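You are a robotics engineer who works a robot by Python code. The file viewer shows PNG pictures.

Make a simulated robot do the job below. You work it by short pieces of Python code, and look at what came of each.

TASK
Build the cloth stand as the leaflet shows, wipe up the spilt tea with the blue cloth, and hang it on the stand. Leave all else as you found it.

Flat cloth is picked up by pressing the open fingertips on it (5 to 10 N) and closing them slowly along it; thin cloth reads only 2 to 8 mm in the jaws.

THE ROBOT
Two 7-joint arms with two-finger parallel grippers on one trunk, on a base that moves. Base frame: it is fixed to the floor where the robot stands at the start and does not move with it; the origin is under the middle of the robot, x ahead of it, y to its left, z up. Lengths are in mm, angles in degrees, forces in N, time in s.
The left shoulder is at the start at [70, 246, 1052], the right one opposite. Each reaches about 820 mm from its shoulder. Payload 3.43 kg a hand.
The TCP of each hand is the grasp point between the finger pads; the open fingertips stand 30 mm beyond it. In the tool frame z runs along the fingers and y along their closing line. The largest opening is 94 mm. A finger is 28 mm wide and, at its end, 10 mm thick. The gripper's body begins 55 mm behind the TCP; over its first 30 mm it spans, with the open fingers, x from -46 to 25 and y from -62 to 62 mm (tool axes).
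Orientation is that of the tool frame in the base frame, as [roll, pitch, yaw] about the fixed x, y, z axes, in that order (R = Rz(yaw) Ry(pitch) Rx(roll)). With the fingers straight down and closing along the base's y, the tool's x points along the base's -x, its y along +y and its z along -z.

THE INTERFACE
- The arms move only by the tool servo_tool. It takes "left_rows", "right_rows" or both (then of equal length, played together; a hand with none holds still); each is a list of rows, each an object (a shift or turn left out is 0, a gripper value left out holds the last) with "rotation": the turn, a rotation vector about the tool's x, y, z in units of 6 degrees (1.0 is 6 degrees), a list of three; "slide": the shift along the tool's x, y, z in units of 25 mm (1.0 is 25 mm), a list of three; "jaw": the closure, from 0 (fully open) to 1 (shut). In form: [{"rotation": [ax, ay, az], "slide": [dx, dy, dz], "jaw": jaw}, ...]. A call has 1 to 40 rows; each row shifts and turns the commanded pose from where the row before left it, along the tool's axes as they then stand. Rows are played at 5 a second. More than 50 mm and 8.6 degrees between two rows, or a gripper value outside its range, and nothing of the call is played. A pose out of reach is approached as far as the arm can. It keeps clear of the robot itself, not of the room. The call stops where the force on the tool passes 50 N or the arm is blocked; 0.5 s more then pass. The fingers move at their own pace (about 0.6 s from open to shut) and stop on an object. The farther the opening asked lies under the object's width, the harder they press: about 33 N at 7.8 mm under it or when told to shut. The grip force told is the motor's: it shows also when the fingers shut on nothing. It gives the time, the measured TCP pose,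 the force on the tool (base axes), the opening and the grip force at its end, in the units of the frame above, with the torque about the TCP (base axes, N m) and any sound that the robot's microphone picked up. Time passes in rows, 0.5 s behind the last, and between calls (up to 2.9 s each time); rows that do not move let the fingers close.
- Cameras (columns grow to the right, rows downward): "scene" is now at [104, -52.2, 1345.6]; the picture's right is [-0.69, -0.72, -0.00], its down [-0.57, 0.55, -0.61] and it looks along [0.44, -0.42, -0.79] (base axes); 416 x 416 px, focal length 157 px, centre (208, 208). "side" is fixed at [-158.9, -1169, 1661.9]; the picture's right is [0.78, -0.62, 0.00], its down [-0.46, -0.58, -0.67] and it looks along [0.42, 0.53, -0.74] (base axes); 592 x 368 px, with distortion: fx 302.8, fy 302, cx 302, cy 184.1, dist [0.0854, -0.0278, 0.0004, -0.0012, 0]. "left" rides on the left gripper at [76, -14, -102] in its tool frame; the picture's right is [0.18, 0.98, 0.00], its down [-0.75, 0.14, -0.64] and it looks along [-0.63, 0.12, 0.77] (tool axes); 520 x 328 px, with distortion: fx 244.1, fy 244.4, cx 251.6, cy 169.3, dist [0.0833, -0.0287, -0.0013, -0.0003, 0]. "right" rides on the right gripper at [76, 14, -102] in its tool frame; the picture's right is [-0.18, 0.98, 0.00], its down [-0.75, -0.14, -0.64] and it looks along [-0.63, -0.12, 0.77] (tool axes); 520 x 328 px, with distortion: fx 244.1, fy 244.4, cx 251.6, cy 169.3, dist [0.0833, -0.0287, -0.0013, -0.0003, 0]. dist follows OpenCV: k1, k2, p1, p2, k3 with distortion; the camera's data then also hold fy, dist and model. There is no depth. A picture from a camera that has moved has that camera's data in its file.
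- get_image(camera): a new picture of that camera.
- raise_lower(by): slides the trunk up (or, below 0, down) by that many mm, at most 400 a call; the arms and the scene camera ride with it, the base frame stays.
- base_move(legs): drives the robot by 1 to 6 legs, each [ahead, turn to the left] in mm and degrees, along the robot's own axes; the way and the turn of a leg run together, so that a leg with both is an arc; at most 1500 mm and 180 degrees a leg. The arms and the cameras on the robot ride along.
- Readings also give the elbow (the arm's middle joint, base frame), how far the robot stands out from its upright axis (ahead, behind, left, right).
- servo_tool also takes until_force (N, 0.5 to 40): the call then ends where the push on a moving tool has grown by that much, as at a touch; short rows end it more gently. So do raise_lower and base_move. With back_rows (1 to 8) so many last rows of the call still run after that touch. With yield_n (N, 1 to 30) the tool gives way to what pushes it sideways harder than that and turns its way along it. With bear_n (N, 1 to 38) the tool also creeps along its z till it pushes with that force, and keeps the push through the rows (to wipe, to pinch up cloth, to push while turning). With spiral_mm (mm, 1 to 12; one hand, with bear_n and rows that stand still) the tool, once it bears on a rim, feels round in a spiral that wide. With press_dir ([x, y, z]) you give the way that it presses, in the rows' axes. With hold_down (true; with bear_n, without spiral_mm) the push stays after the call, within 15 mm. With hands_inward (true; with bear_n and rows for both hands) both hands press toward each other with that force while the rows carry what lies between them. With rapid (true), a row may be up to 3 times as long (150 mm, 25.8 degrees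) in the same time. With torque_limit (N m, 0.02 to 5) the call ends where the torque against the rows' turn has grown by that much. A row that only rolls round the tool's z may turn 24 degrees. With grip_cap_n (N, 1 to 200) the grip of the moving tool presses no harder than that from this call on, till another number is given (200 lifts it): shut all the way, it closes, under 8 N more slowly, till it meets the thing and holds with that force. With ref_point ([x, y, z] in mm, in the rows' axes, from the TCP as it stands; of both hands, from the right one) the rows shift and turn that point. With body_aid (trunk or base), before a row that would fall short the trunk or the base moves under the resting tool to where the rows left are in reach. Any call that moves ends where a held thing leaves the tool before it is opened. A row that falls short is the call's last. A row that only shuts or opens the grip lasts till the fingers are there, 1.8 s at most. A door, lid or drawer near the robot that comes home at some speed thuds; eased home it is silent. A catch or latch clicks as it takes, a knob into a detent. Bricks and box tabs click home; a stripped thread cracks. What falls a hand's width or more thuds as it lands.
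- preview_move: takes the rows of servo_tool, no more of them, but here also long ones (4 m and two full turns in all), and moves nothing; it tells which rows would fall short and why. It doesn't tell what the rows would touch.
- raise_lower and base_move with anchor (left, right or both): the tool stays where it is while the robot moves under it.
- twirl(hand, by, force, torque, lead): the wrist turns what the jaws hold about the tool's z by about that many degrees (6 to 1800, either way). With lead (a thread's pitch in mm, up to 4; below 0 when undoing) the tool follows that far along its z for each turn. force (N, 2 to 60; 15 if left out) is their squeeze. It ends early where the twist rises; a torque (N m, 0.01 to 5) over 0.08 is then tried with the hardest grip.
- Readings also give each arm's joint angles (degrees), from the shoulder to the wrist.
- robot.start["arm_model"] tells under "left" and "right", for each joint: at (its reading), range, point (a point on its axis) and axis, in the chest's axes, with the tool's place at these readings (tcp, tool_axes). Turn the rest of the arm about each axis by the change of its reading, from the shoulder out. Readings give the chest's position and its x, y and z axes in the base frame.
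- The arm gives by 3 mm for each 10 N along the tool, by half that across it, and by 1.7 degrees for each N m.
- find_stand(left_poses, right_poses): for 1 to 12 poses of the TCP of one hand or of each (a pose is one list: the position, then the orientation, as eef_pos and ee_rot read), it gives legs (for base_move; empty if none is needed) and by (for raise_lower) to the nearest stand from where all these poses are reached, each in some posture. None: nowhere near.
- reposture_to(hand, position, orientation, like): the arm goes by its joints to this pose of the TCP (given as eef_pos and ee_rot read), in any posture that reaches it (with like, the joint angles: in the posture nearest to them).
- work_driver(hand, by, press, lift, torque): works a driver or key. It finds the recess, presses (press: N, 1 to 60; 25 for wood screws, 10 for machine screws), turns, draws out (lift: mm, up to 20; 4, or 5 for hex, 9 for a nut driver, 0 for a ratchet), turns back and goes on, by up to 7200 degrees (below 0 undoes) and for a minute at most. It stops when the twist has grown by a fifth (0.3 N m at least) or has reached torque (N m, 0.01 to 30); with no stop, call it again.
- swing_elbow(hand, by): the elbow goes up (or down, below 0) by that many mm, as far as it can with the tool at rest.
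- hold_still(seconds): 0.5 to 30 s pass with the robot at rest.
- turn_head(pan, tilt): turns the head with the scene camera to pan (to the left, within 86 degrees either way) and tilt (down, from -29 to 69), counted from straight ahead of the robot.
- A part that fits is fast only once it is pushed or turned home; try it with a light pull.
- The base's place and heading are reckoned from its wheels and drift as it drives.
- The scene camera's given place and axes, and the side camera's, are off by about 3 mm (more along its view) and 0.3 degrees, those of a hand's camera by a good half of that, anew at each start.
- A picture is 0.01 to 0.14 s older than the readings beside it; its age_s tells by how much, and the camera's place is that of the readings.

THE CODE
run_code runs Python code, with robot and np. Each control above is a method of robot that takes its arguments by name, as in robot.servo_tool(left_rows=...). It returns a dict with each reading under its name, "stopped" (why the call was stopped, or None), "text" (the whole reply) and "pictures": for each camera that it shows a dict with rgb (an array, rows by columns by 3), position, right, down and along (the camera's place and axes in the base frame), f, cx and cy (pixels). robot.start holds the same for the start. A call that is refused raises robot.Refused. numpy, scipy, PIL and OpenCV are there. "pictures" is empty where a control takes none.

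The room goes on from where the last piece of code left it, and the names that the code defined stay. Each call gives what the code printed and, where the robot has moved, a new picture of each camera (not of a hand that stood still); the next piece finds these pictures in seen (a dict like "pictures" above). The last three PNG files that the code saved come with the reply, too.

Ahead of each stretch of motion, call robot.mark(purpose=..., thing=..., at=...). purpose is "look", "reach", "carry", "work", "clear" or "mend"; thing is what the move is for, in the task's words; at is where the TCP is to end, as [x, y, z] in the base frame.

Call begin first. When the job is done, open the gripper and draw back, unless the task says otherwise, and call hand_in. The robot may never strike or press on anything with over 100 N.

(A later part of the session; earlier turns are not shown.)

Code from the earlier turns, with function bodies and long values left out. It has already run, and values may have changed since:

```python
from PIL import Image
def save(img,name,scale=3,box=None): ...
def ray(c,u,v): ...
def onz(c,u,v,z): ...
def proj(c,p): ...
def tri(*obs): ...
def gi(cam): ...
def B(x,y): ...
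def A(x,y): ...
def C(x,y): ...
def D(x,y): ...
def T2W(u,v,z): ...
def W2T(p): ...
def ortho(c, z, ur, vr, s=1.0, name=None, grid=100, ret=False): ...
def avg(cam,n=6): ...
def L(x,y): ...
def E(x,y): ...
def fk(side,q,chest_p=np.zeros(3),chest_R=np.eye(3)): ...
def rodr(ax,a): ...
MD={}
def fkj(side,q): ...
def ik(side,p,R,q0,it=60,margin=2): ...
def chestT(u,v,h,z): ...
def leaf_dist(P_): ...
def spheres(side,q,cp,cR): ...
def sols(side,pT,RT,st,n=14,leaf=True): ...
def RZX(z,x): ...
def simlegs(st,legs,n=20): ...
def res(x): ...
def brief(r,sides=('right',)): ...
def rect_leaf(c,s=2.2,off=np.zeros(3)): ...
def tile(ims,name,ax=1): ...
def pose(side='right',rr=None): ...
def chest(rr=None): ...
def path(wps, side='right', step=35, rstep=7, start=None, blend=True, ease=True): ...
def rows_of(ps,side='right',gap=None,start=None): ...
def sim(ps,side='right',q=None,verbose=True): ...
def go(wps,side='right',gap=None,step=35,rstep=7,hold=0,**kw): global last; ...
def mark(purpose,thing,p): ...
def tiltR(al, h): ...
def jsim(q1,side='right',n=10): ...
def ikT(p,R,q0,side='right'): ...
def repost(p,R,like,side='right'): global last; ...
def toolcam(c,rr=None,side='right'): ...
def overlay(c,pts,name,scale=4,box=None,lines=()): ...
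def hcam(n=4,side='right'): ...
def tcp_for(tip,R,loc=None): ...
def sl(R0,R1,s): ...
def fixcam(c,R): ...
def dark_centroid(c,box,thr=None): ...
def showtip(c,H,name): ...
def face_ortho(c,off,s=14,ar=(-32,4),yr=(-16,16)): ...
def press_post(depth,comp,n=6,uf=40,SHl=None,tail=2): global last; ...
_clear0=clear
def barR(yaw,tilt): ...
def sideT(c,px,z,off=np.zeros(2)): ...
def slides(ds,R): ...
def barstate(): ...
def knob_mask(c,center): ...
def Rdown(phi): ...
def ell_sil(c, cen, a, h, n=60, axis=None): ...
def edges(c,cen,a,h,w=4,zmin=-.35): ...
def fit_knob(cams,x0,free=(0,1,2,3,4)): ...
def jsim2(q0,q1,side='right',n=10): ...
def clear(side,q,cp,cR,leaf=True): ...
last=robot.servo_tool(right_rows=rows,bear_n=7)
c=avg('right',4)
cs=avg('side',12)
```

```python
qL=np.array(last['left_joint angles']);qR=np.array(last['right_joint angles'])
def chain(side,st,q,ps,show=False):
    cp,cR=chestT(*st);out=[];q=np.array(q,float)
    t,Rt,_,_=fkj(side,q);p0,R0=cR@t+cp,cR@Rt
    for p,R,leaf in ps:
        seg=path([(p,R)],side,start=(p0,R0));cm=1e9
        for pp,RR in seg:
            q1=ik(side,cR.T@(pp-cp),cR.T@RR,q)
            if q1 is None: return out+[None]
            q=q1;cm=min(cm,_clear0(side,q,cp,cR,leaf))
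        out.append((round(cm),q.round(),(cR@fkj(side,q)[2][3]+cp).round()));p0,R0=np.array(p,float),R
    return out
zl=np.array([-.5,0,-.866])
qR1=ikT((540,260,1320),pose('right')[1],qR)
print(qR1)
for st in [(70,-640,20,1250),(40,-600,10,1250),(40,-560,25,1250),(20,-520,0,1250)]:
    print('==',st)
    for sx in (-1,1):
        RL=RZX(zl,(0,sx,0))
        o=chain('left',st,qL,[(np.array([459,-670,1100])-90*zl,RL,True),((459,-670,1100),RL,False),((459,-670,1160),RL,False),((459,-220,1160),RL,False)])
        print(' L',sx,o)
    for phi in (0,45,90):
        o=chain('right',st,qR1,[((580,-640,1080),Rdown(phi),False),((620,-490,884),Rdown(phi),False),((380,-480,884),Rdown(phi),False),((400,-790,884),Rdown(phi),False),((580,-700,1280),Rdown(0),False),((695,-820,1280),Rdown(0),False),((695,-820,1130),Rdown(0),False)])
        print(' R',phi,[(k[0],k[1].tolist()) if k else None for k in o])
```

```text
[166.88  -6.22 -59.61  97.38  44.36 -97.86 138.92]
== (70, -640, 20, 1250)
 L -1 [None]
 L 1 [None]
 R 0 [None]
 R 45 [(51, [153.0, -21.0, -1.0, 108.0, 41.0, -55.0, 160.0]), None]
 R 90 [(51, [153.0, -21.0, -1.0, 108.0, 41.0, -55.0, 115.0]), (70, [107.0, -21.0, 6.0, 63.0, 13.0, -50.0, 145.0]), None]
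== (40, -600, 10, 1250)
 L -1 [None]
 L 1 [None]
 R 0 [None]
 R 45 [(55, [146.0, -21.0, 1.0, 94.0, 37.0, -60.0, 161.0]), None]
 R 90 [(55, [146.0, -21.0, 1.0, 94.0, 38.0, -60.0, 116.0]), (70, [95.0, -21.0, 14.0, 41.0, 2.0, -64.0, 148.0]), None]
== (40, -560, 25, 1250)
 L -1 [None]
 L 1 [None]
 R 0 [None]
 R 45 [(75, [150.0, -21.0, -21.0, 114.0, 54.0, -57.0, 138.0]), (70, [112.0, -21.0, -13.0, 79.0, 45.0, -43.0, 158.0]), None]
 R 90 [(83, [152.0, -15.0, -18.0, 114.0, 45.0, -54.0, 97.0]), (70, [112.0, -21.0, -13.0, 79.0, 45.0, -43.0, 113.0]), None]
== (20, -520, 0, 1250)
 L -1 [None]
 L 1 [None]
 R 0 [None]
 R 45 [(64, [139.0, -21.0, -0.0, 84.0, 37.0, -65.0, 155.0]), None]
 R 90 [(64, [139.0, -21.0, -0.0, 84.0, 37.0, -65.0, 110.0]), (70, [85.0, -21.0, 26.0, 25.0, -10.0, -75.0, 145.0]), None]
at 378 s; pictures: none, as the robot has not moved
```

```python
def best(side,p,R,st,leaf,n=10):
    s=sols(side,p,R,st,n,leaf)
    return (round(s[0][0]),s[0][1].round().astype(int).tolist()) if s else None
import time
t0=time.time()
for st in [(70,-640,20,1250),(40,-640,0,1250),(40,-640,0,1150),(40,-700,15,1150),(60,-740,25,1200)]:
    print('==',st)
    for sx in (-1,1):
        RL=RZX(zl,(0,sx,0))
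        print(' L',sx,[best('left',p,RL,st,False) for p in [np.array([459,-670,1100])-70*zl,(459,-670,1100),(459,-220,1160)]])
    for phi in (0,90,180):
        print(' R',phi,[best('right',p,Rdown(phi),st,False) for p in [(620,-490,884),(380,-480,884),(400,-790,884),(695,-820,1280),(695,-820,1130)]])
print(time.time()-t0)
```

```text
== (70, -640, 20, 1250)
 L -1 [None, (92, [105, -21, 73, 57, 97, 122, -79]), (179, [120, 32, 55, 74, 70, 143, -134])]
 L 1 [None, (92, [106, -21, 73, 57, 1, -121, 4]), (191, [111, 36, 69, 74, 48, 158, 37])]
 R 0 [(70, [95, 3, 46, 63, -44, -64, -94]), (70, [95, 3, 56, 103, 70, 66, 101]), None, (82, [145, 50, 45, 78, 79, 122, -5]), (82, [78, 64, 116, 91, 35, 134, -4])]
 R 90 [(70, [92, 6, 52, 63, 93, 68, -39]), (70, [99, 0, 53, 103, 75, 61, 13]), None, (119, [144, 50, 46, 78, -17, -123, 169]), (119, [63, 58, 138, 91, -42, -151, -164])]
 R 180 [(70, [106, -15, 15, 63, -1, -51, 63]), (70, [83, 9, 67, 103, -80, -81, 140]), None, (128, [148, 47, 39, 78, -15, -119, 75]), (128, [124, 62, 57, 91, 71, 107, -170])]
== (40, -640, 0, 1250)
 L -1 [(143, [92, 5, 100, 65, -2, -150, -140]), (145, [104, 9, 75, 78, 96, 114, -63]), (219, [147, 55, 24, 90, 76, 136, -126])]
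 L 1 [(141, [88, 4, 107, 65, 39, 160, 90]), (152, [94, 10, 88, 78, 78, 125, 116]), (237, [128, 67, 54, 90, 7, -162, 4])]
 R 0 [None, (70, [96, -21, 55, 80, -58, -64, -68]), (70, [21, 43, 129, 123, 1, 122, 17]), None, (82, [75, 9, 145, 49, -75, -153, -95])]
 R 90 [None, (70, [93, -19, 57, 80, 82, 67, -13]), (70, [130, -17, 11, 123, 27, -6, 86]), None, (92, [100, 20, 82, 49, 63, 114, -99])]
 R 180 [None, (70, [96, -21, 55, 80, 87, 64, -103]), (70, [130, -16, 11, 123, 15, -6, 7]), None, (92, [87, 18, 111, 49, -58, -131, 76])]
== (40, -640, 0, 1150)
 L -1 [(117, [117, 1, 79, 55, 83, 149, -90]), (146, [90, 6, 109, 74, 43, 162, -83]), (205, [155, 48, 23, 83, 65, 158, -148])]
 L 1 [(119, [115, 1, 82, 56, 78, 151, 89]), (123, [121, 5, 67, 74, 109, 121, 108]), (207, [154, 49, 25, 83, 60, 162, 29])]
 R 0 [None, (70, [81, -8, 85, 87, -66, -103, -51]), (70, [128, 35, 37, 131, 83, 59, 63]), None, (72, [101, 12, 105, 35, 28, 140, -31])]
 R 90 [None, (70, [70, -8, 94, 87, 30, 117, -35]), (70, [144, 10, 22, 131, 120, 31, -36]), None, (71, [111, 12, 75, 36, 67, 126, -112])]
 R 180 [None, (70, [88, -9, 80, 87, -63, -96, 126]), (70, [139, 20, 27, 131, -56, -41, 82]), None, (41, [125, -7, -1, 35, 40, -109, 40])]
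== (40, -700, 15, 1150)
 L -1 [None, (77, [133, -17, 45, 60, 130, 125, -100]), (158, [133, 23, 27, 54, 71, 159, -170])]
 L 1 [None, (120, [101, -6, 95, 60, 56, 157, 83]), (161, [133, 25, 30, 54, 65, 162, 9])]
 R 0 [None, (70, [94, -4, 74, 88, 69, 88, 79]), (70, [121, 54, 43, 140, -74, -74, -65]), (82, [125, 17, 75, 26, 1, -162, -83]), (82, [136, 26, 35, 65, 106, 103, -1])]
 R 90 [None, (70, [60, -3, 105, 88, 12, 129, -38]), (70, [141, 31, 24, 140, 89, 45, -9]), (119, [135, 5, 7, 26, 117, 140, -131]), (119, [141, 15, 16, 65, 129, 96, -97])]
 R 180 [None, (70, [66, -2, 99, 88, 23, 122, -121]), (70, [141, 30, 24, 140, 89, 45, -99]), (126, [134, 9, 23, 26, 31, -142, 72]), (122, [141, 15, 15, 65, 7, -96, 51])]
== (60, -740, 25, 1200)
 L -1 [None, (115, [97, -11, 92, 61, 56, 151, -100]), (119, [120, -6, -22, 37, 61, -143, 111])]
 L 1 [None, (116, [92, -11, 99, 61, 40, 162, 72]), (150, [117, 15, 39, 37, 58, 162, 1])]
 R 0 [(70, [59, -9, 139, 41, -8, 116, 20]), (70, [50, -1, 109, 87, -86, -129, -33]), None, (82, [123, 46, 85, 68, 38, 155, -18]), (82, [152, 22, 6, 87, -2, -80, -128])]
 R 90 [(70, [90, -5, 56, 41, 94, 81, -47]), (70, [100, -6, 60, 87, -57, -70, -139]), None, (119, [157, 12, -1, 68, 135, 107, -104]), (119, [141, 46, 37, 87, 94, 98, -73])]
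 R 180 [(70, [101, -21, 9, 41, 13, -69, 70]), (70, [82, 1, 78, 87, 55, 92, -95]), None, (128, [146, 38, 43, 68, -6, -126, 85]), (128, [151, 27, 11, 87, 125, 82, -170])]
22.109583139419556
at 378 s; pictures: none, as the robot has not moved
```

```python
from scipy.optimize import least_squares
x,y,h=last['robot x, y, heading'];st0=(*W2T([x,y,0])[:2],h+33);print(st0)
goal=(70,-560,5)
def f(k):
    o=simlegs(st0,[(k[0],k[1]),(k[2],goal[2]-st0[2]-k[1])])[-1];return [o[0]-goal[0],o[1]-goal[1],(k[2]-230)*.5]
k=least_squares(f,[-790,20,250]).x;legs=[[k[0],k[1]],[k[2],goal[2]-st0[2]-k[1]]];print(legs)
tr=simlegs(st0,legs)
for u,v,h in tr[::4]:
    c_,s_=np.cos(np.radians(h)),np.sin(np.radians(h));W=lambda a,l:(round(u+a*c_-l*s_),round(v+a*s_+l*c_))
    print(round(u),round(v),round(h),'legs',round(np.hypot(u-300,v+228)),round(np.hypot(u-318,v+970)),'R',W(317,-532),'L',W(503,-38),'col',W(-200,-100))
st=(*goal,1250)
qR1=sim(path([((540,260,1320),Rdown(165))]),verbose=False);print(qR1)
for sx in (-1,1):
    RL=RZX(zl,(0,sx,0))
    print(' L',sx,chain('left',st,qL,[(np.array([459,-670,1100])-70*zl,RL,True),((459,-670,1100),RL,False),((459,-670,1160),RL,False),((459,-140,1160),RL,False)]))
for phi in (135,180):
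    o=chain('right',st,qR1,[((520,-640,1080),Rdown(phi),False),((620,-490,884),Rdown(phi),False),((380,-480,884),Rdown(phi),False),((420,-790,884),Rdown(phi),False),((540,-750,1280),Rdown(180),False),((695,-820,1280),Rdown(180),False),((695,-820,1130),Rdown(180),False)])
    print(' R',phi,[(k[0],k[1].tolist()) if k else None for k in o])
```

```text
(np.float64(-53.78527590927621), np.float64(82.63845409591731), 75.8)
[[np.float64(-817.4270567522904), np.float64(29.634048859698087)], [np.float64(230.0), np.float64(-100.43404885969808)]]
-54 83 76 legs 471 1116 R (540, 259) L (106, 561) col (-6, -136)
-86 -78 82 legs 414 979 R (486, 160) L (24, 415) col (-15, -290)
-101 -240 88 legs 401 841 R (444, 55) L (-42, 261) col (-9, -444)
-99 -404 94 legs 436 703 R (412, -54) L (-92, 101) col (13, -597)
-80 -566 100 legs 509 567 R (392, -166) L (-126, -64) col (51, -747)
-45 -726 105 legs 606 438 R (383, -279) L (-142, -231) col (105, -892)
-49 -680 85 legs 571 468 R (507, -407) L (29, -182) col (34, -888)
-38 -636 65 legs 530 488 R (578, -571) L (207, -195) col (-31, -859)
-12 -598 45 legs 484 497 R (589, -748) L (370, -268) col (-82, -811)
26 -572 25 legs 440 494 R (538, -919) L (497, -393) col (-113, -747)
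70 -560 5 legs 404 479 R (432, -1062) L (574, -554) col (-121, -677)
[168.    -5.58 -58.55  97.38  42.95 -97.42  60.47]
 L -1 [None]
 L 1 [(83, array([ 114.,  -20.,   65.,   46.,   19., -127.,   10.]), array([ 373., -413., 1343.])), (93, array([ 112.,  -16.,   63.,   62.,    7., -108.,    3.]), array([ 382., -392., 1341.])), (91, array([ 118.,  -16.,   66.,   60.,   14., -116.,    8.]), array([ 372., -391., 1366.])), (95, array([ 137.,   58.,   41.,   93.,   -1., -144.,  -14.]), array([ 229.,  -62., 1358.]))]
 R 135 [None]
 R 180 [None]
at 378 s; pictures: none, as the robot has not moved
```

```python
mark('carry','blue cloth',(540,260,1320))
go([((540,260,1320),Rdown(160))],'right',step=35,rstep=7)
print(last['chest position'])
```

```text
t 380.9 stopped None
right T [ 540.12  259.66 1322.1 ] rot [179.8, -0.2, 126.4] F(T) [ 0.28 -0.06 -0.7 ] tq(T) [ 0.    0.   -0.18] gap 9.1 gf 27.7
  q [160.3, -10.0, -66.4, 97.4, 53.8, -101.3, 60.3] elbow [ 207.39  198.23 1520.2 ]
   right joints allow a turn about the tool's z of: [120.0, -240.0] | chest position: [0.5, 94.9, 1250.8] | stops so far: 1
   clearance 104
[0.5, 94.9, 1250.8]
at 381 s; pictures: scene, right, side
```

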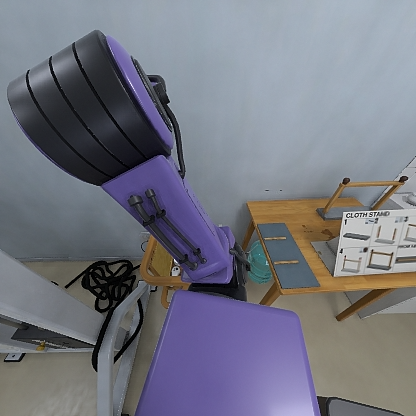

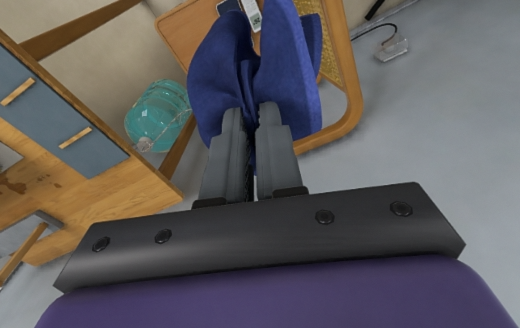

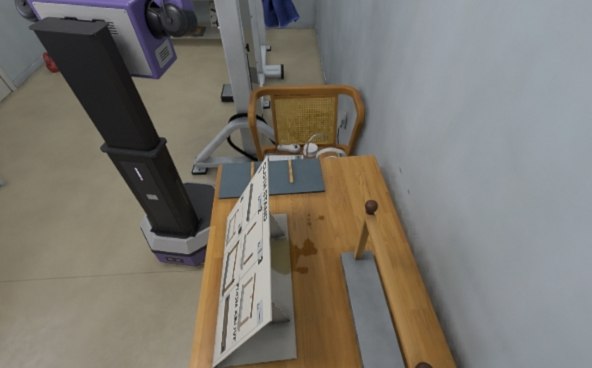

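```python
mark('carry','blue cloth',(432,-1062,1320))
last=robot.base_move(legs=[[-817.0,29.6],[230.0,-100.4]])
brief(last,('left','right'))
x,y,h=last['robot x, y, heading'];print(W2T([x,y,0]),h+33)
last=robot.turn_head(pan=-8,tilt=48)
```

```text
t 390.2 stopped None
left T [ 581.91 -532.71 1311.8 ] rot [180.0, 0.0, 153.2] F(T) [ 0.57 -0.7   0.1 ] tq(T) [0.01 0.01 0.03] gap 94.0 gf 0.0
  q [146.4, -10.4, 41.7, 57.8, 20.4, -109.6, 75.9] elbow [ 301.83 -350.21 1472.6 ]
right T [  451.14 -1041.52  1322.8 ] rot [179.8, -0.1, 57.3] F(T) [-0.09 -0.41  0.3 ] tq(T) [-0.03 -0.02  0.13] gap 8.4 gf 26.7
  q [160.4, -10.0, -66.3, 97.4, 53.6, -101.2, 60.1] elbow [ 276.75 -753.54 1520.2 ]
   chest position: [-235.5, -503.0, 1251.6] | stops so far: 1 | cut short: leg 2
[  75.83 -553.02    0.  ] 6.300000000000001
at 392 s; pictures: scene, right, left, side
```

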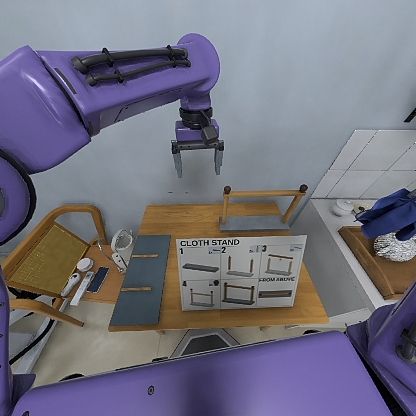

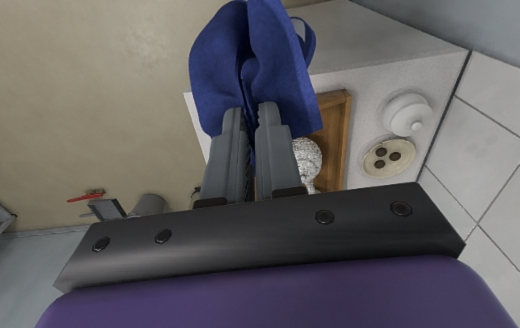

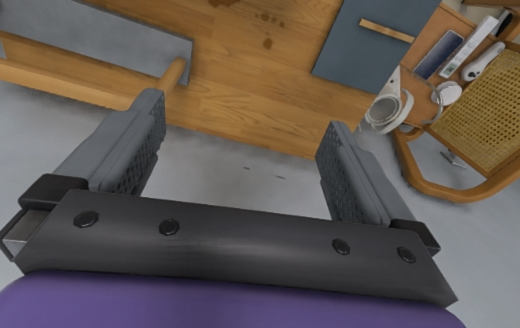

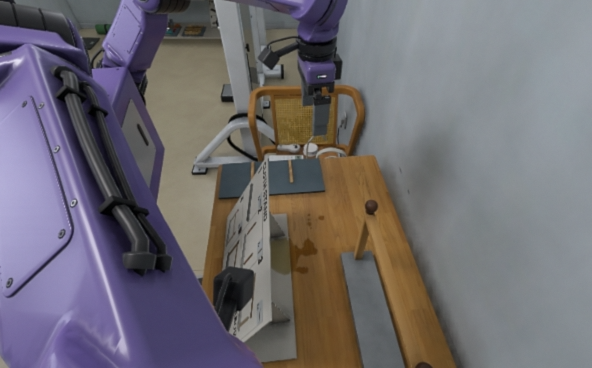

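```python
cS=avg('scene',8);cL=avg('left',6);cD=avg('side',8)
print(cS['position'],W2T(cS['position']),cD['position'])
save(cS['rgb'],'a_scene.png',5,(100,170,340,345))
save(cL['rgb'],'a_left.png',2)
save(cD['rgb'],'a_side.png',4,(180,130,460,368))
print(last['text'])
```

```text
[-126.4 -571.  1550.4] [ 204.98 -547.72 1550.4 ] [ -158.9 -1169.   1661.9]
time: 392.2
left_eef_pos: [197.9, -763.6, 1311.8]
left_ee_rot: [180.0, 0.0, 153.2]
left_ft_force: [0.5, -0.4, 0.0]
left_torque: [-0.04, 0.02, 0.04]
left_finger_gap: 94.0
left_grasp_force: 0.1
left_joint angles: [146.3, -10.4, 41.7, 57.8, 20.5, -109.6, 75.9]
left_elbow: [62.4, -458.1, 1472.6]
right_eef_pos: [-189.0, -1119.0, 1322.9]
right_ee_rot: [179.8, -0.1, 57.3]
right_ft_force: [-0.3, 0.7, -0.2]
right_torque: [-0.02, -0.02, 0.16]
right_finger_gap: 8.4
right_grasp_force: 26.9
right_joint angles: [160.4, -10.0, -66.3, 97.4, 53.6, -101.2, 60.1]
right_elbow: [-178.3, -782.7, 1520.2]
trunk travel left (down, up): [-831.0, 9.0]
robot x, y, heading: [-237.6, -505.1, -26.7]
stands out: [557.0, 272.0, 309.0, 588.0]
chest position: [-235.5, -502.8, 1251.6]
chest axes: [[0.8923, -0.4514, -0.0001], [0.4514, 0.8923, 0.0002], [0.0, -0.0003, 1.0]]
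head pan, tilt: [-7.9, 48.0]
stops so far: 1
at 392 s; pictures: a_scene.png, a_left.png, a_side.png
```

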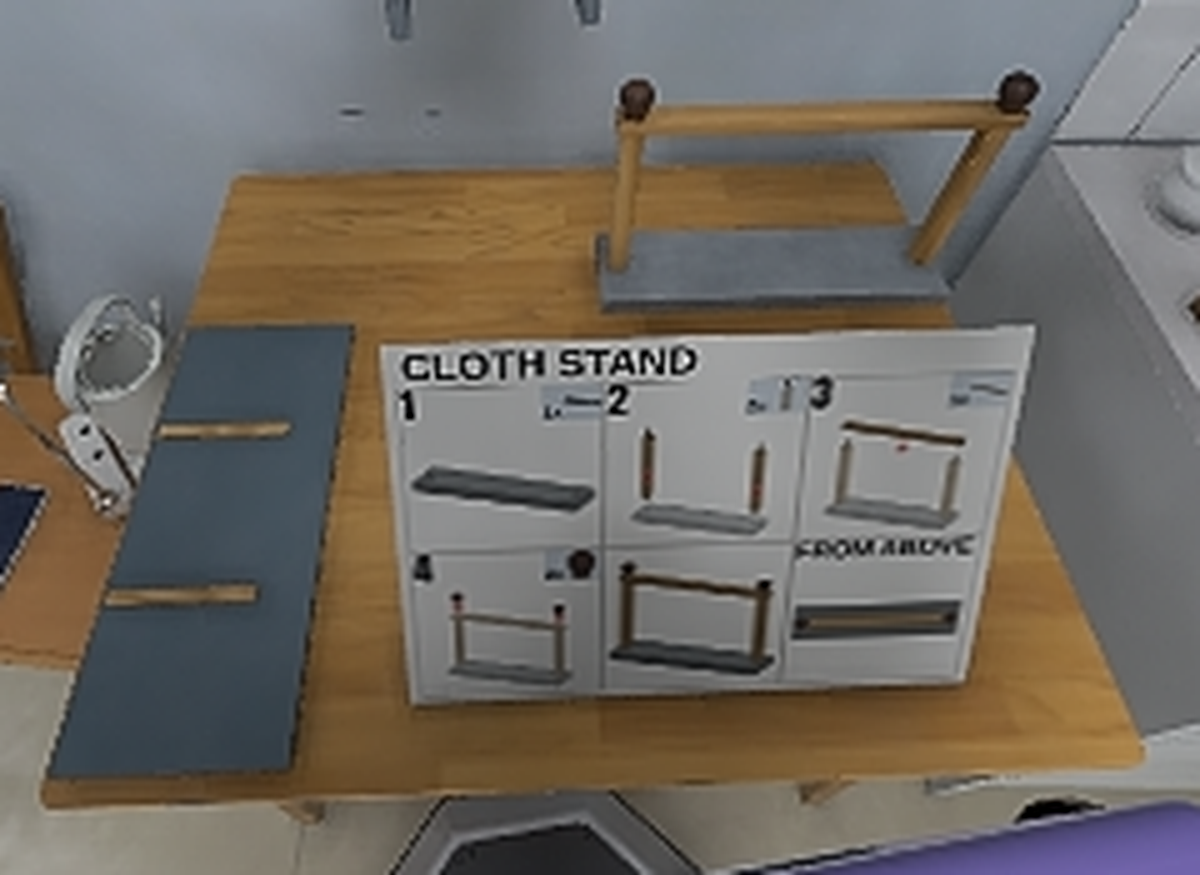

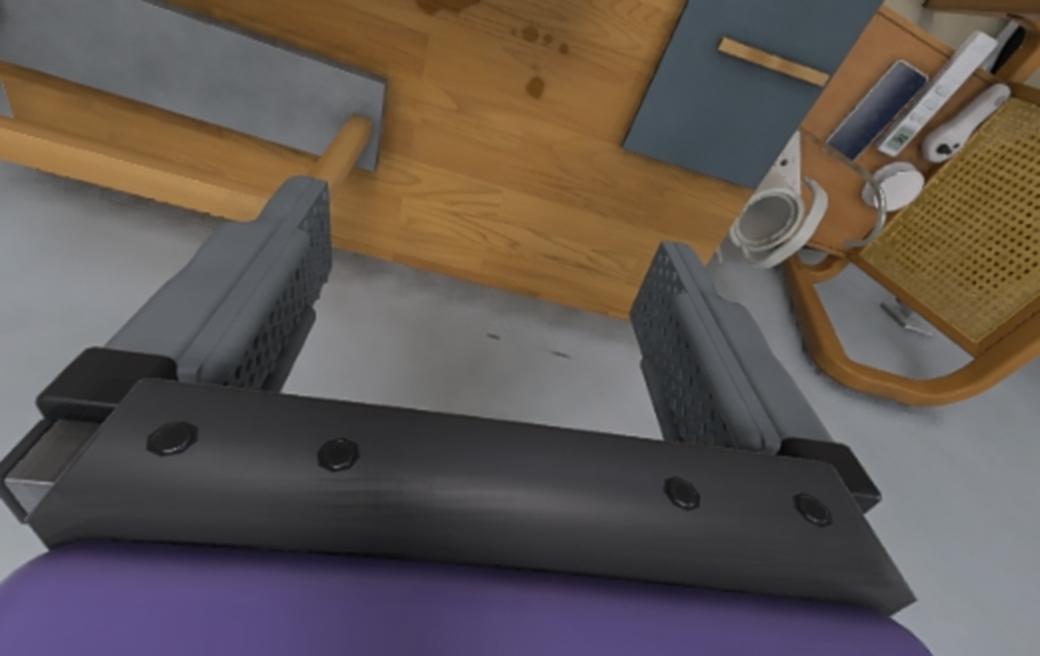

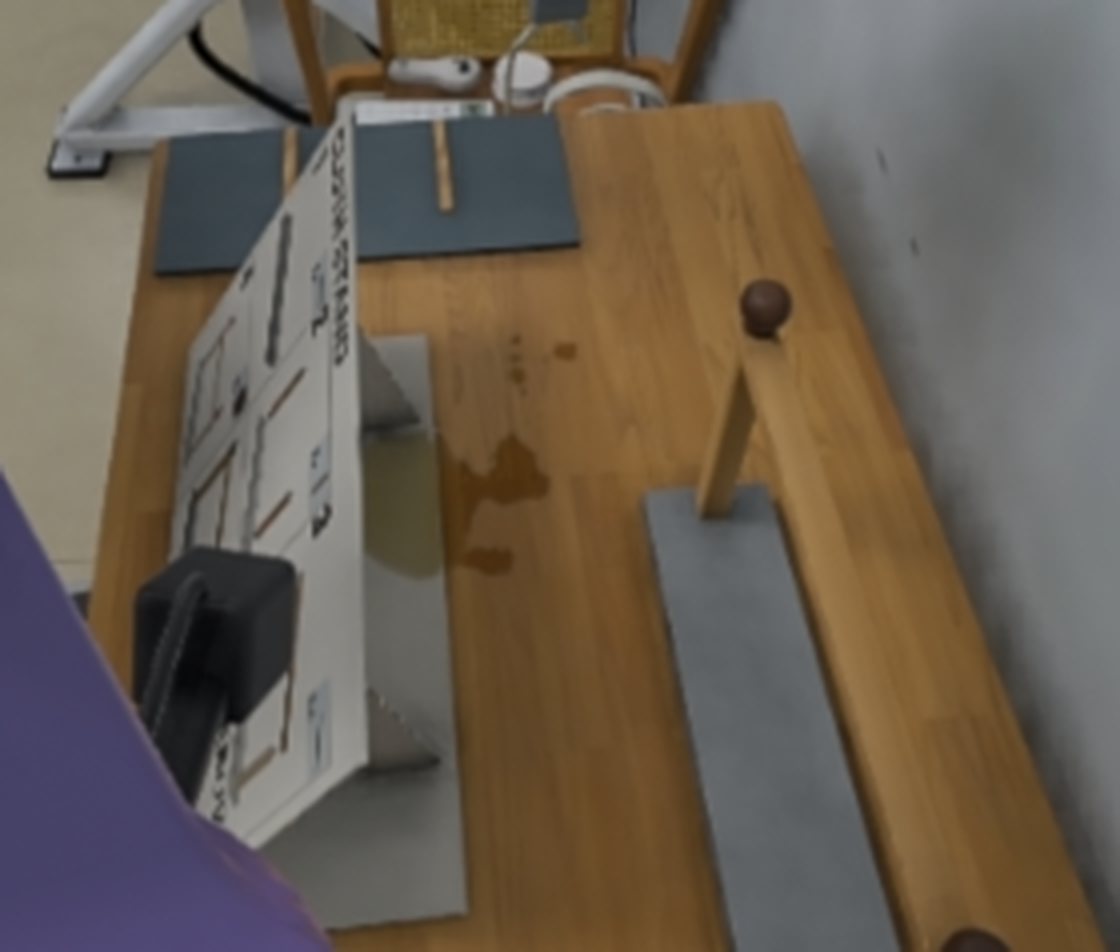

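```python
def S5(x,y): return (100+x/5-.5,170+y/5-.5)
def D4(x,y): return (180+x/4-.5,130+y/4-.5)
def L2(x,y): return (x/2-.5,y/2-.5)
def oz(c,xy,z): return W2T(onz(c,*xy,z)).round(1)
print('leaf bottom L,R scene',oz(cS,S5(412,706),855),oz(cS,S5(965,684),855))
print('leaf top L,R scene',oz(cS,S5(381,346),1116),oz(cS,S5(1034,325),1116))
print('leaf top L,R side',oz(cD,D4(352,106),1116),oz(cD,D4(366,765),1116))
print('leaf bottom L side',oz(cD,D4(190,350),855))
print('mat corner scene',oz(cS,S5(353,325),857.5),oz(cS,S5(292,768),857.5),'left',oz(cL,L2(623,146),857.5),'side',oz(cD,D4(578,242),857.5),oz(cD,D4(155,272),857.5))
print('plate near-left corner scene',oz(cS,S5(603,303),876),'left',oz(cL,L2(386,81),876),'side',oz(cD,D4(644,492),876))
print('plate far-left corner scene',oz(cS,S5(597,235),876),'left',oz(cL,L2(375,170),876),'side',oz(cD,D4(767,485),876))
print('plate near-right scene',oz(cS,S5(950,291),876))
print('drop left',oz(cL,L2(536,87),854),'side',oz(cD,D4(566,351),854))
print('knobs scene',oz(cS,S5(637,97),1110),oz(cS,S5(1017,91),1110),'side',oz(cD,D4(766,304),1110))
print('table corners',[oz(cS,S5(*p),854) for p in [(40,800),(1146,757),(232,176),(873,162)]])
```

```text
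leaf bottom L,R scene [ 315.8 -453.   855. ] [ 317.2 -873.3  855. ]
leaf top L,R scene [ 468.4 -453.4 1116. ] [ 471.1 -873.6 1116. ]
leaf top L,R side [ 471.1 -463.3 1116. ] [ 468.7 -882.1 1116. ]
leaf bottom L side [ 318.3 -457.3  855. ]
mat corner scene [ 651.  -365.7  857.5] [ 280.4 -370.6  857.5] left [ 649.9 -377.   857.5] side [ 649.9 -374.8  857.5] [ 283.7 -372.7  857.5]
plate near-left corner scene [ 657.7 -623.5  876. ] left [ 657.2 -633.1  876. ] side [ 658.4 -633.9  876. ]
plate far-left corner scene [ 747.3 -624.2  876. ] left [ 747.9 -633.3  876. ] side [ 748.1 -636.5  876. ]
plate near-right scene [ 661.6 -985.   876. ]
drop left [ 623.2 -488.   854. ] side [ 623.2 -488.4  854. ]
knobs scene [ 708.  -643.1 1110. ] [ 705.7 -968.5 1110. ] side [ 704.6 -649.7 1110. ]
table corners [array([ 267.8, -195.8,  854. ]), array([ 268.4, -987. ,  854. ]), array([ 870.5, -189.8,  854. ]), array([ 870.2, -976.9,  854. ])]
at 392 s; pictures: none, as the robot has not moved
```

```python
RLf=RZX(zl,(0,1,0))
pg=np.array([459,-673,1096.]);pre=pg-70*zl
ps=path([(pre+np.array([15,10,40]),sl(pose('left')[1],RLf,.9)),(pre,RLf)],'left')
sim(ps,'left')
pv=robot.preview_move(left_rows=rows_of(ps+path([(pg,RLf),(pg+[0,0,60],RLf),(np.array([459,-140,1160.]),RLf)],'left',step=100,start=(pre,RLf)),'left'))
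print(pv['text'])
```

```text
0 [ 579. -537. 1308.] [ 146.  -10.   43.   58.   20. -109.   73.] elb [ 303. -349. 1471.] clr 83 dq 3
3 [ 563. -567. 1282.] [ 141.   -9.   49.   59.   19. -108.   59.] elb [ 319. -345. 1458.] clr 85 dq 5
6 [ 547. -596. 1256.] [ 135.  -10.   54.   57.   19. -111.   45.] elb [ 338. -350. 1436.] clr 85 dq 4
9 [ 530. -625. 1230.] [ 127.  -14.   59.   52.   20. -116.   33.] elb [ 356. -367. 1406.] clr 84 dq 4
12 [ 514. -654. 1205.] [ 119.  -21.   63.   44.   22. -126.   23.] elb [ 366. -398. 1369.] clr 82 dq 4
row 14 no ik
every row is in reach
at 392 s; pictures: scene, side
```

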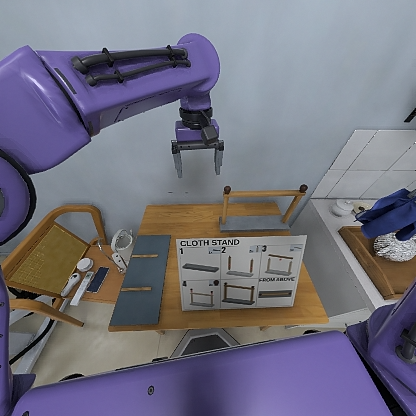

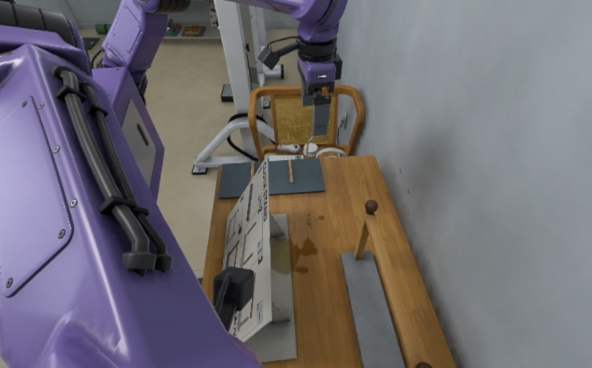

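```python
pre=pg-68*zl
wps=[(pre+np.array([3,20,35]),sl(pose('left')[1],RLf,.88)),(pre,RLf)]
ps=path(wps,'left')
print([round(min(leaf_dist(np.array([p+R@[x,y,30] for x in (-14,14) for y in (-35,-25,25,35)])))) for p,R in ps])
sim(ps,'left')
mark('reach','leaflet',pg)
go(wps,'left',gap=46)
```

```text
[186, 176, 164, 153, 141, 131, 120, 110, 100, 89, 78, 67, 56, 43, 33, 28]
0 [ 579. -537. 1307.] [ 146.  -10.   43.   58.   20. -109.   73.] elb [ 303. -348. 1472.] clr 83 dq 3
3 [ 559. -565. 1279.] [ 142.   -8.   49.   61.   18. -107.   58.] elb [ 316. -341. 1461.] clr 86 dq 5
6 [ 539. -592. 1251.] [ 136.   -9.   55.   61.   18. -108.   44.] elb [ 335. -342. 1442.] clr 87 dq 5
9 [ 520. -620. 1224.] [ 129.  -11.   60.   59.   18. -112.   31.] elb [ 353. -355. 1415.] clr 87 dq 4
12 [ 500. -647. 1195.] [ 121.  -17.   64.   53.   18. -119.   20.] elb [ 367. -379. 1381.] clr 86 dq 4
row 15 no ik
t 396.5 stopped None
left T [ 491.59 -671.97 1155.3 ] rot [-150.3, 0.2, 56.9] F(T) [ 0.25 -0.2   0.  ] tq(T) [ 0.01  0.04 -0.03] gap 46.3 gf 0.0
  q [106.4, -22.0, 77.1, 43.3, 7.6, -131.3, 17.7] elbow [ 381.58 -402.51 1318.  ]
   left joints allow a turn about the tool's z of: [220.0, 0.0] | chest position: [-235.4, -502.7, 1251.5] | stops so far: 1
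   clearance 90
at 396 s; pictures: scene, left, side
```

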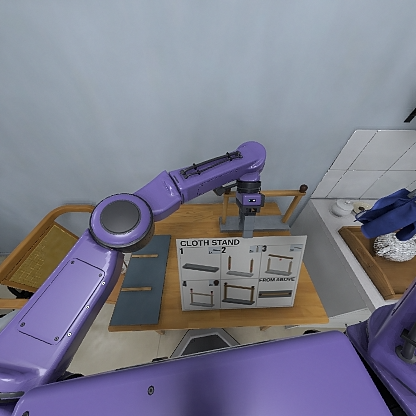

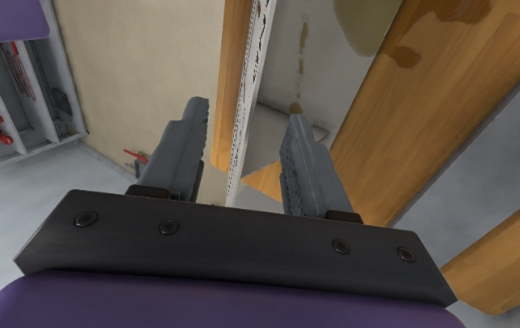

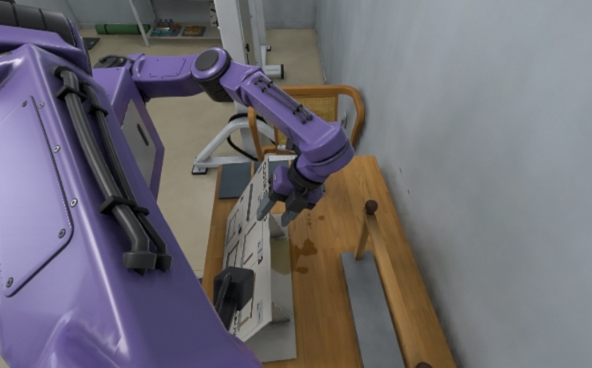

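```python
cL=avg('left',6)
pts=[T2W(469,v,1113) for v in (-620,-673,-750,-883)]+[T2W(318,v,854) for v in (-620,-673,-750,-883)]
overlay(cL,pts,'a_left.png',4,(160,0,460,230))
print(W2T(cL['position']),proj(cL,pts).round(1))
```

```text
[ 530.09 -595.57 1252.  ] [[272.6  25.2]
 [253.9 115.6]
 [237.5 193.9]
 [221.3 270.1]
 [257.5 -19.5]
 [250.8  24. ]
 [243.2  73.9]
 [233.4 136.4]]
at 396 s; pictures: a_left.png
```

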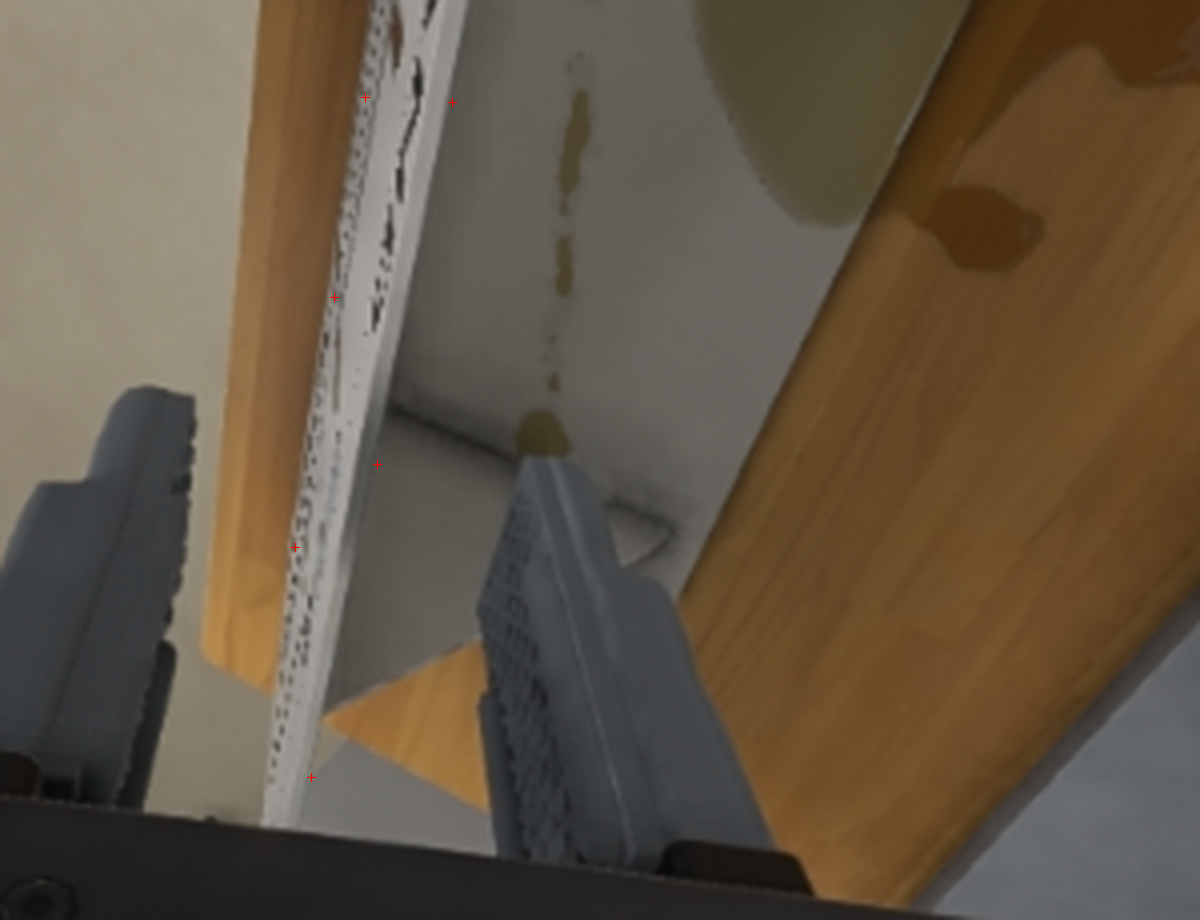

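```python
pg=np.array([456.2,-673,1097.5])
mark('reach','leaflet',pg)
rows=rows_of(path([(pg,RLf)],'left',step=20),'left',gap=40)+[{'jaw':0.8},{'jaw':1.0},{},{}]
last=robot.servo_tool(left_rows=rows);brief(last,('left','right'))
```

```text
t 399.8 stopped None
left T [ 457.47 -674.33 1097.2 ] rot [-149.8, 0.0, 56.9] F(T) [-0.24  0.56 -0.2 ] tq(T) [-0.01 -0.17 -0.02] gap 7.2 gf 33.1
  q [102.2, -16.7, 76.0, 58.8, -4.9, -115.3, 13.7] elbow [ 392.52 -378.96 1301.3 ]
right T [  451.27 -1041.55  1322.8 ] rot [179.8, -0.1, 57.3] F(T) [0.03 0.14 0.4 ] tq(T) [ 0.03 -0.01  0.16] gap 8.8 gf 27.3
  q [160.4, -10.0, -66.3, 97.4, 53.5, -101.1, 60.0] elbow [ 276.75 -753.54 1520.2 ]
   left joints allow a turn about the tool's z of: [230.0, -70.0] | chest position: [-235.3, -503.0, 1251.9] | stops so far: 1
at 400 s; pictures: scene, left, side
```

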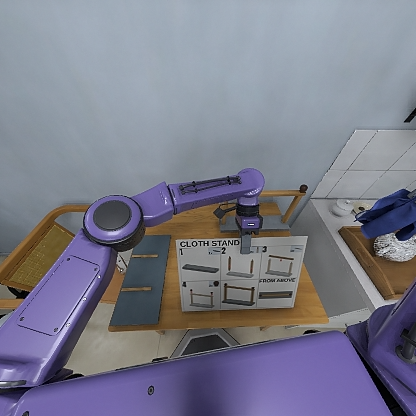

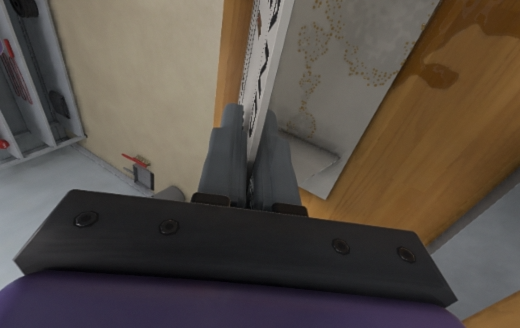

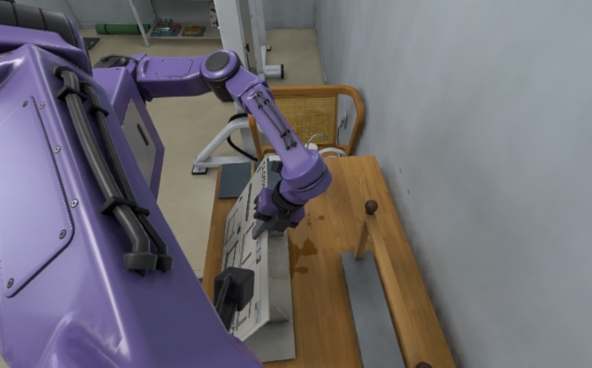

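```python
leafP,leafR=pose('left');print(leafP,leafR)
mark('carry','leaflet',(457,-130,1160))
go([(leafP+[0,0,55],leafR)],'left',step=12,hold=2,until_force=15)
```

```text
[ 457.47 -674.33 1097.2 ] [[ 0.    0.86 -0.5 ]
 [ 1.   -0.    0.  ]
 [ 0.   -0.5  -0.86]]
t 403.1 stopped None
left T [ 458.02 -675.17 1152.5 ] rot [-149.9, 0.0, 56.9] F(T) [-1.03 -0.07 -3.4 ] tq(T) [-0.06 -0.16 -0.04] gap 7.2 gf 33.0
  q [108.6, -17.4, 77.7, 56.5, 4.0, -121.9, 17.7] elbow [ 386.52 -384.04 1330.9 ]
   left joints allow a turn about the tool's z of: [230.0, -60.0] | chest position: [-235.3, -503.0, 1251.9] | stops so far: 1
   clearance 66
at 403 s; pictures: scene, left, side
```

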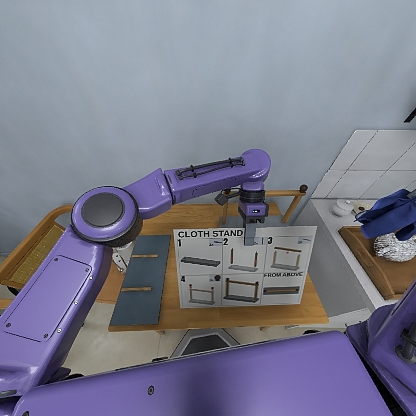

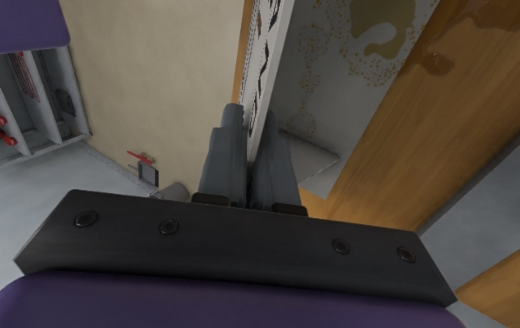

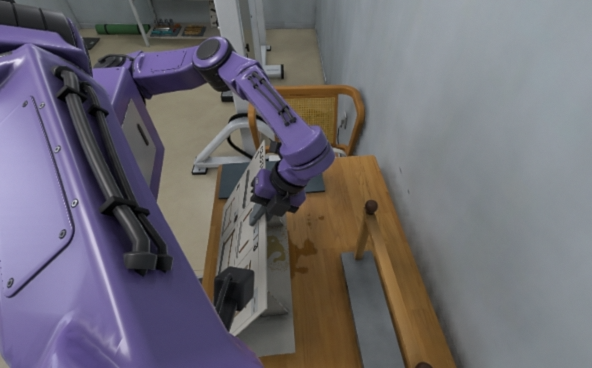

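```python
cL=avg('left',8);cD=avg('side',8)
save(cL['rgb'],'a_left.png',4,(230,0,520,220))
save(cD['rgb'],'a_side.png',7,(220,190,360,368))
print(gi('left').keys())
```

```text
dict_keys(['position', 'right', 'down', 'along', 'f', 'cx', 'cy', 'fy', 'dist', 'model', 'age_s', 'rgb'])
at 403 s; pictures: a_left.png, a_side.png
```

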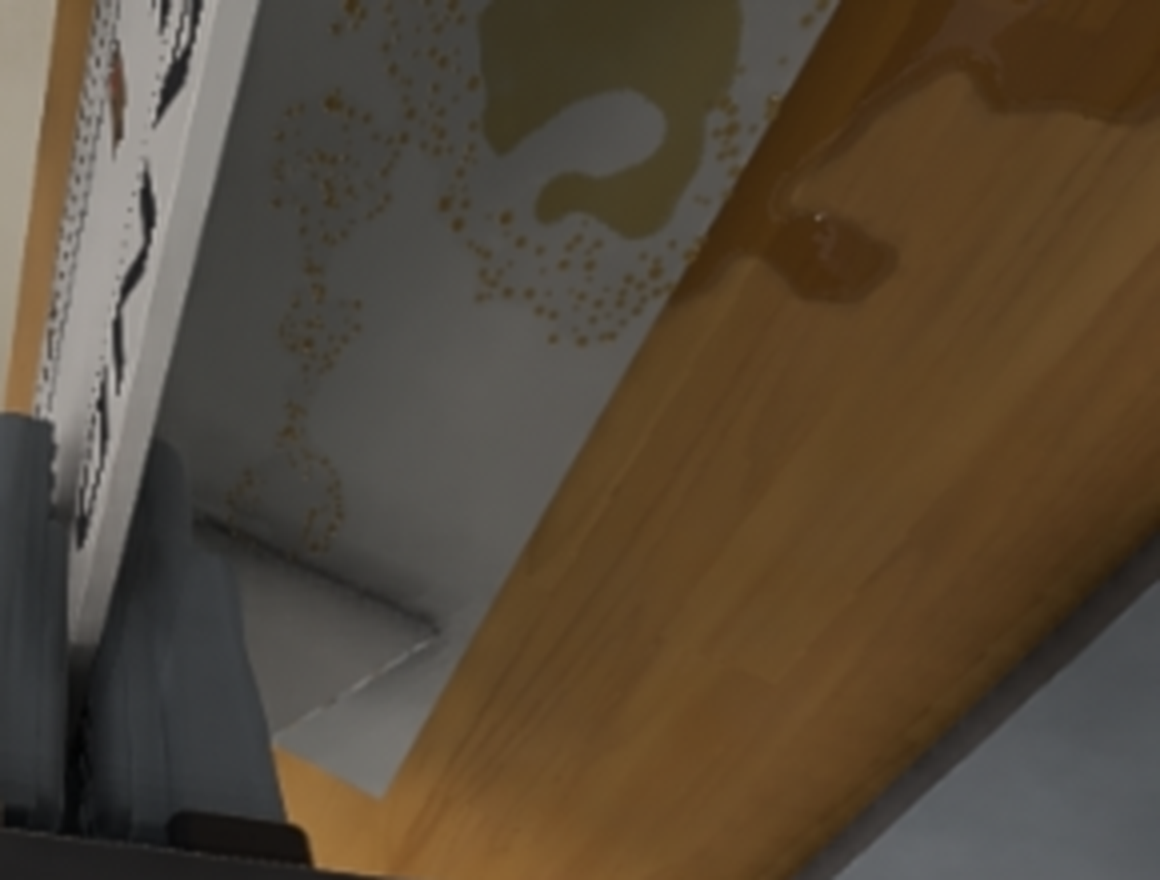

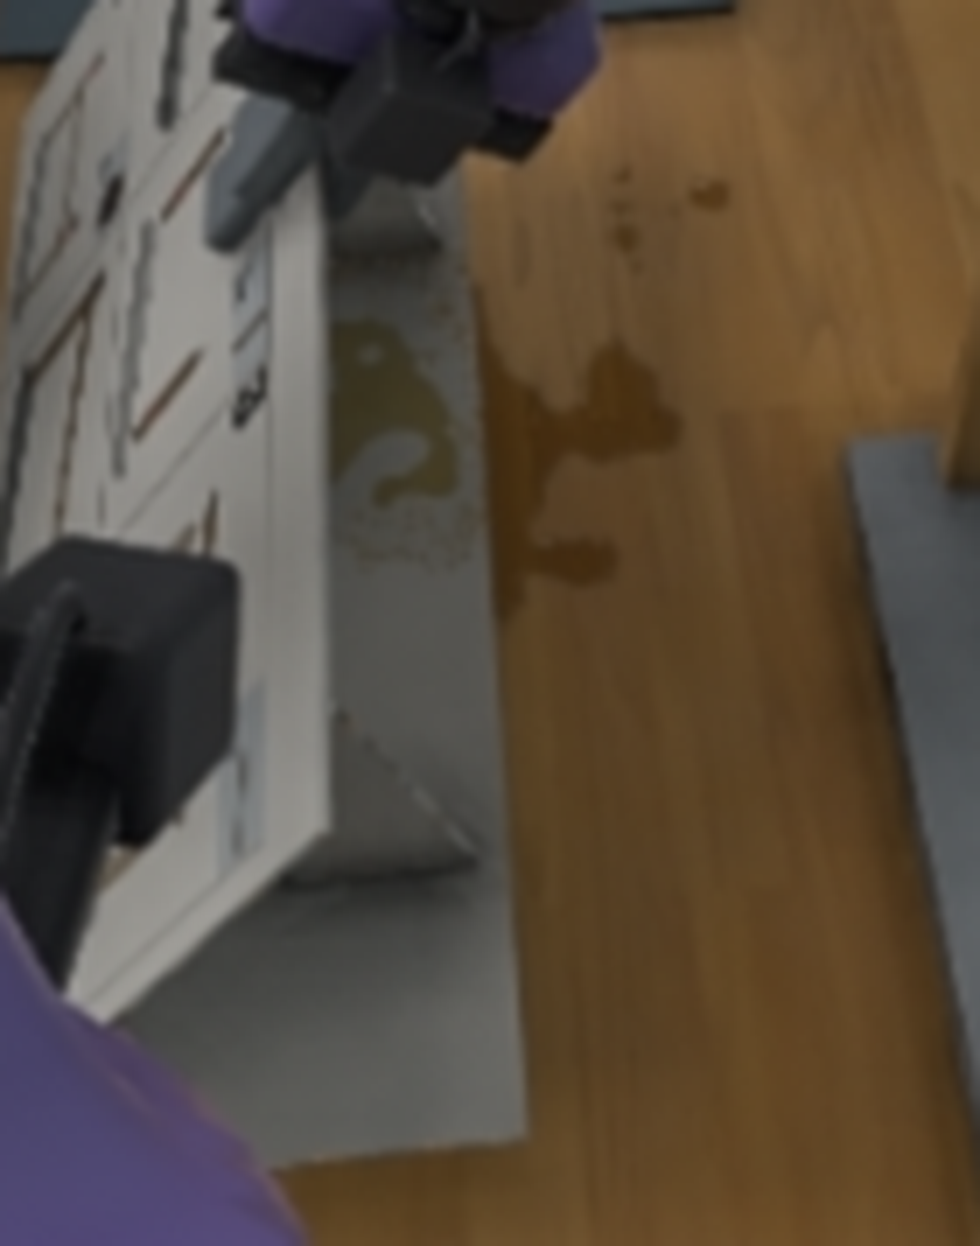

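```python
c0=cL
last=robot.hold_still(seconds=3)
cL=avg('left',8)
tile([Image.fromarray(c['rgb']).crop((270,0,470,150)).resize((800,600),Image.LANCZOS) for c in (c0,cL)],'a_left.png')
brief(last,('left',))
```

```text
t 406.1 stopped None
left T [ 458.02 -675.17 1152.5 ] rot [-149.9, 0.0, 56.9] F(T) [-0.5  -0.33 -2.6 ] tq(T) [-0.02 -0.16 -0.03] gap 7.2 gf 33.3
  q [108.6, -17.4, 77.7, 56.5, 4.0, -121.9, 17.7] elbow [ 386.52 -384.04 1330.9 ]
   chest position: [-235.3, -503.0, 1251.9] | stops so far: 1
at 406 s; pictures: scene, side, a_left.png
```

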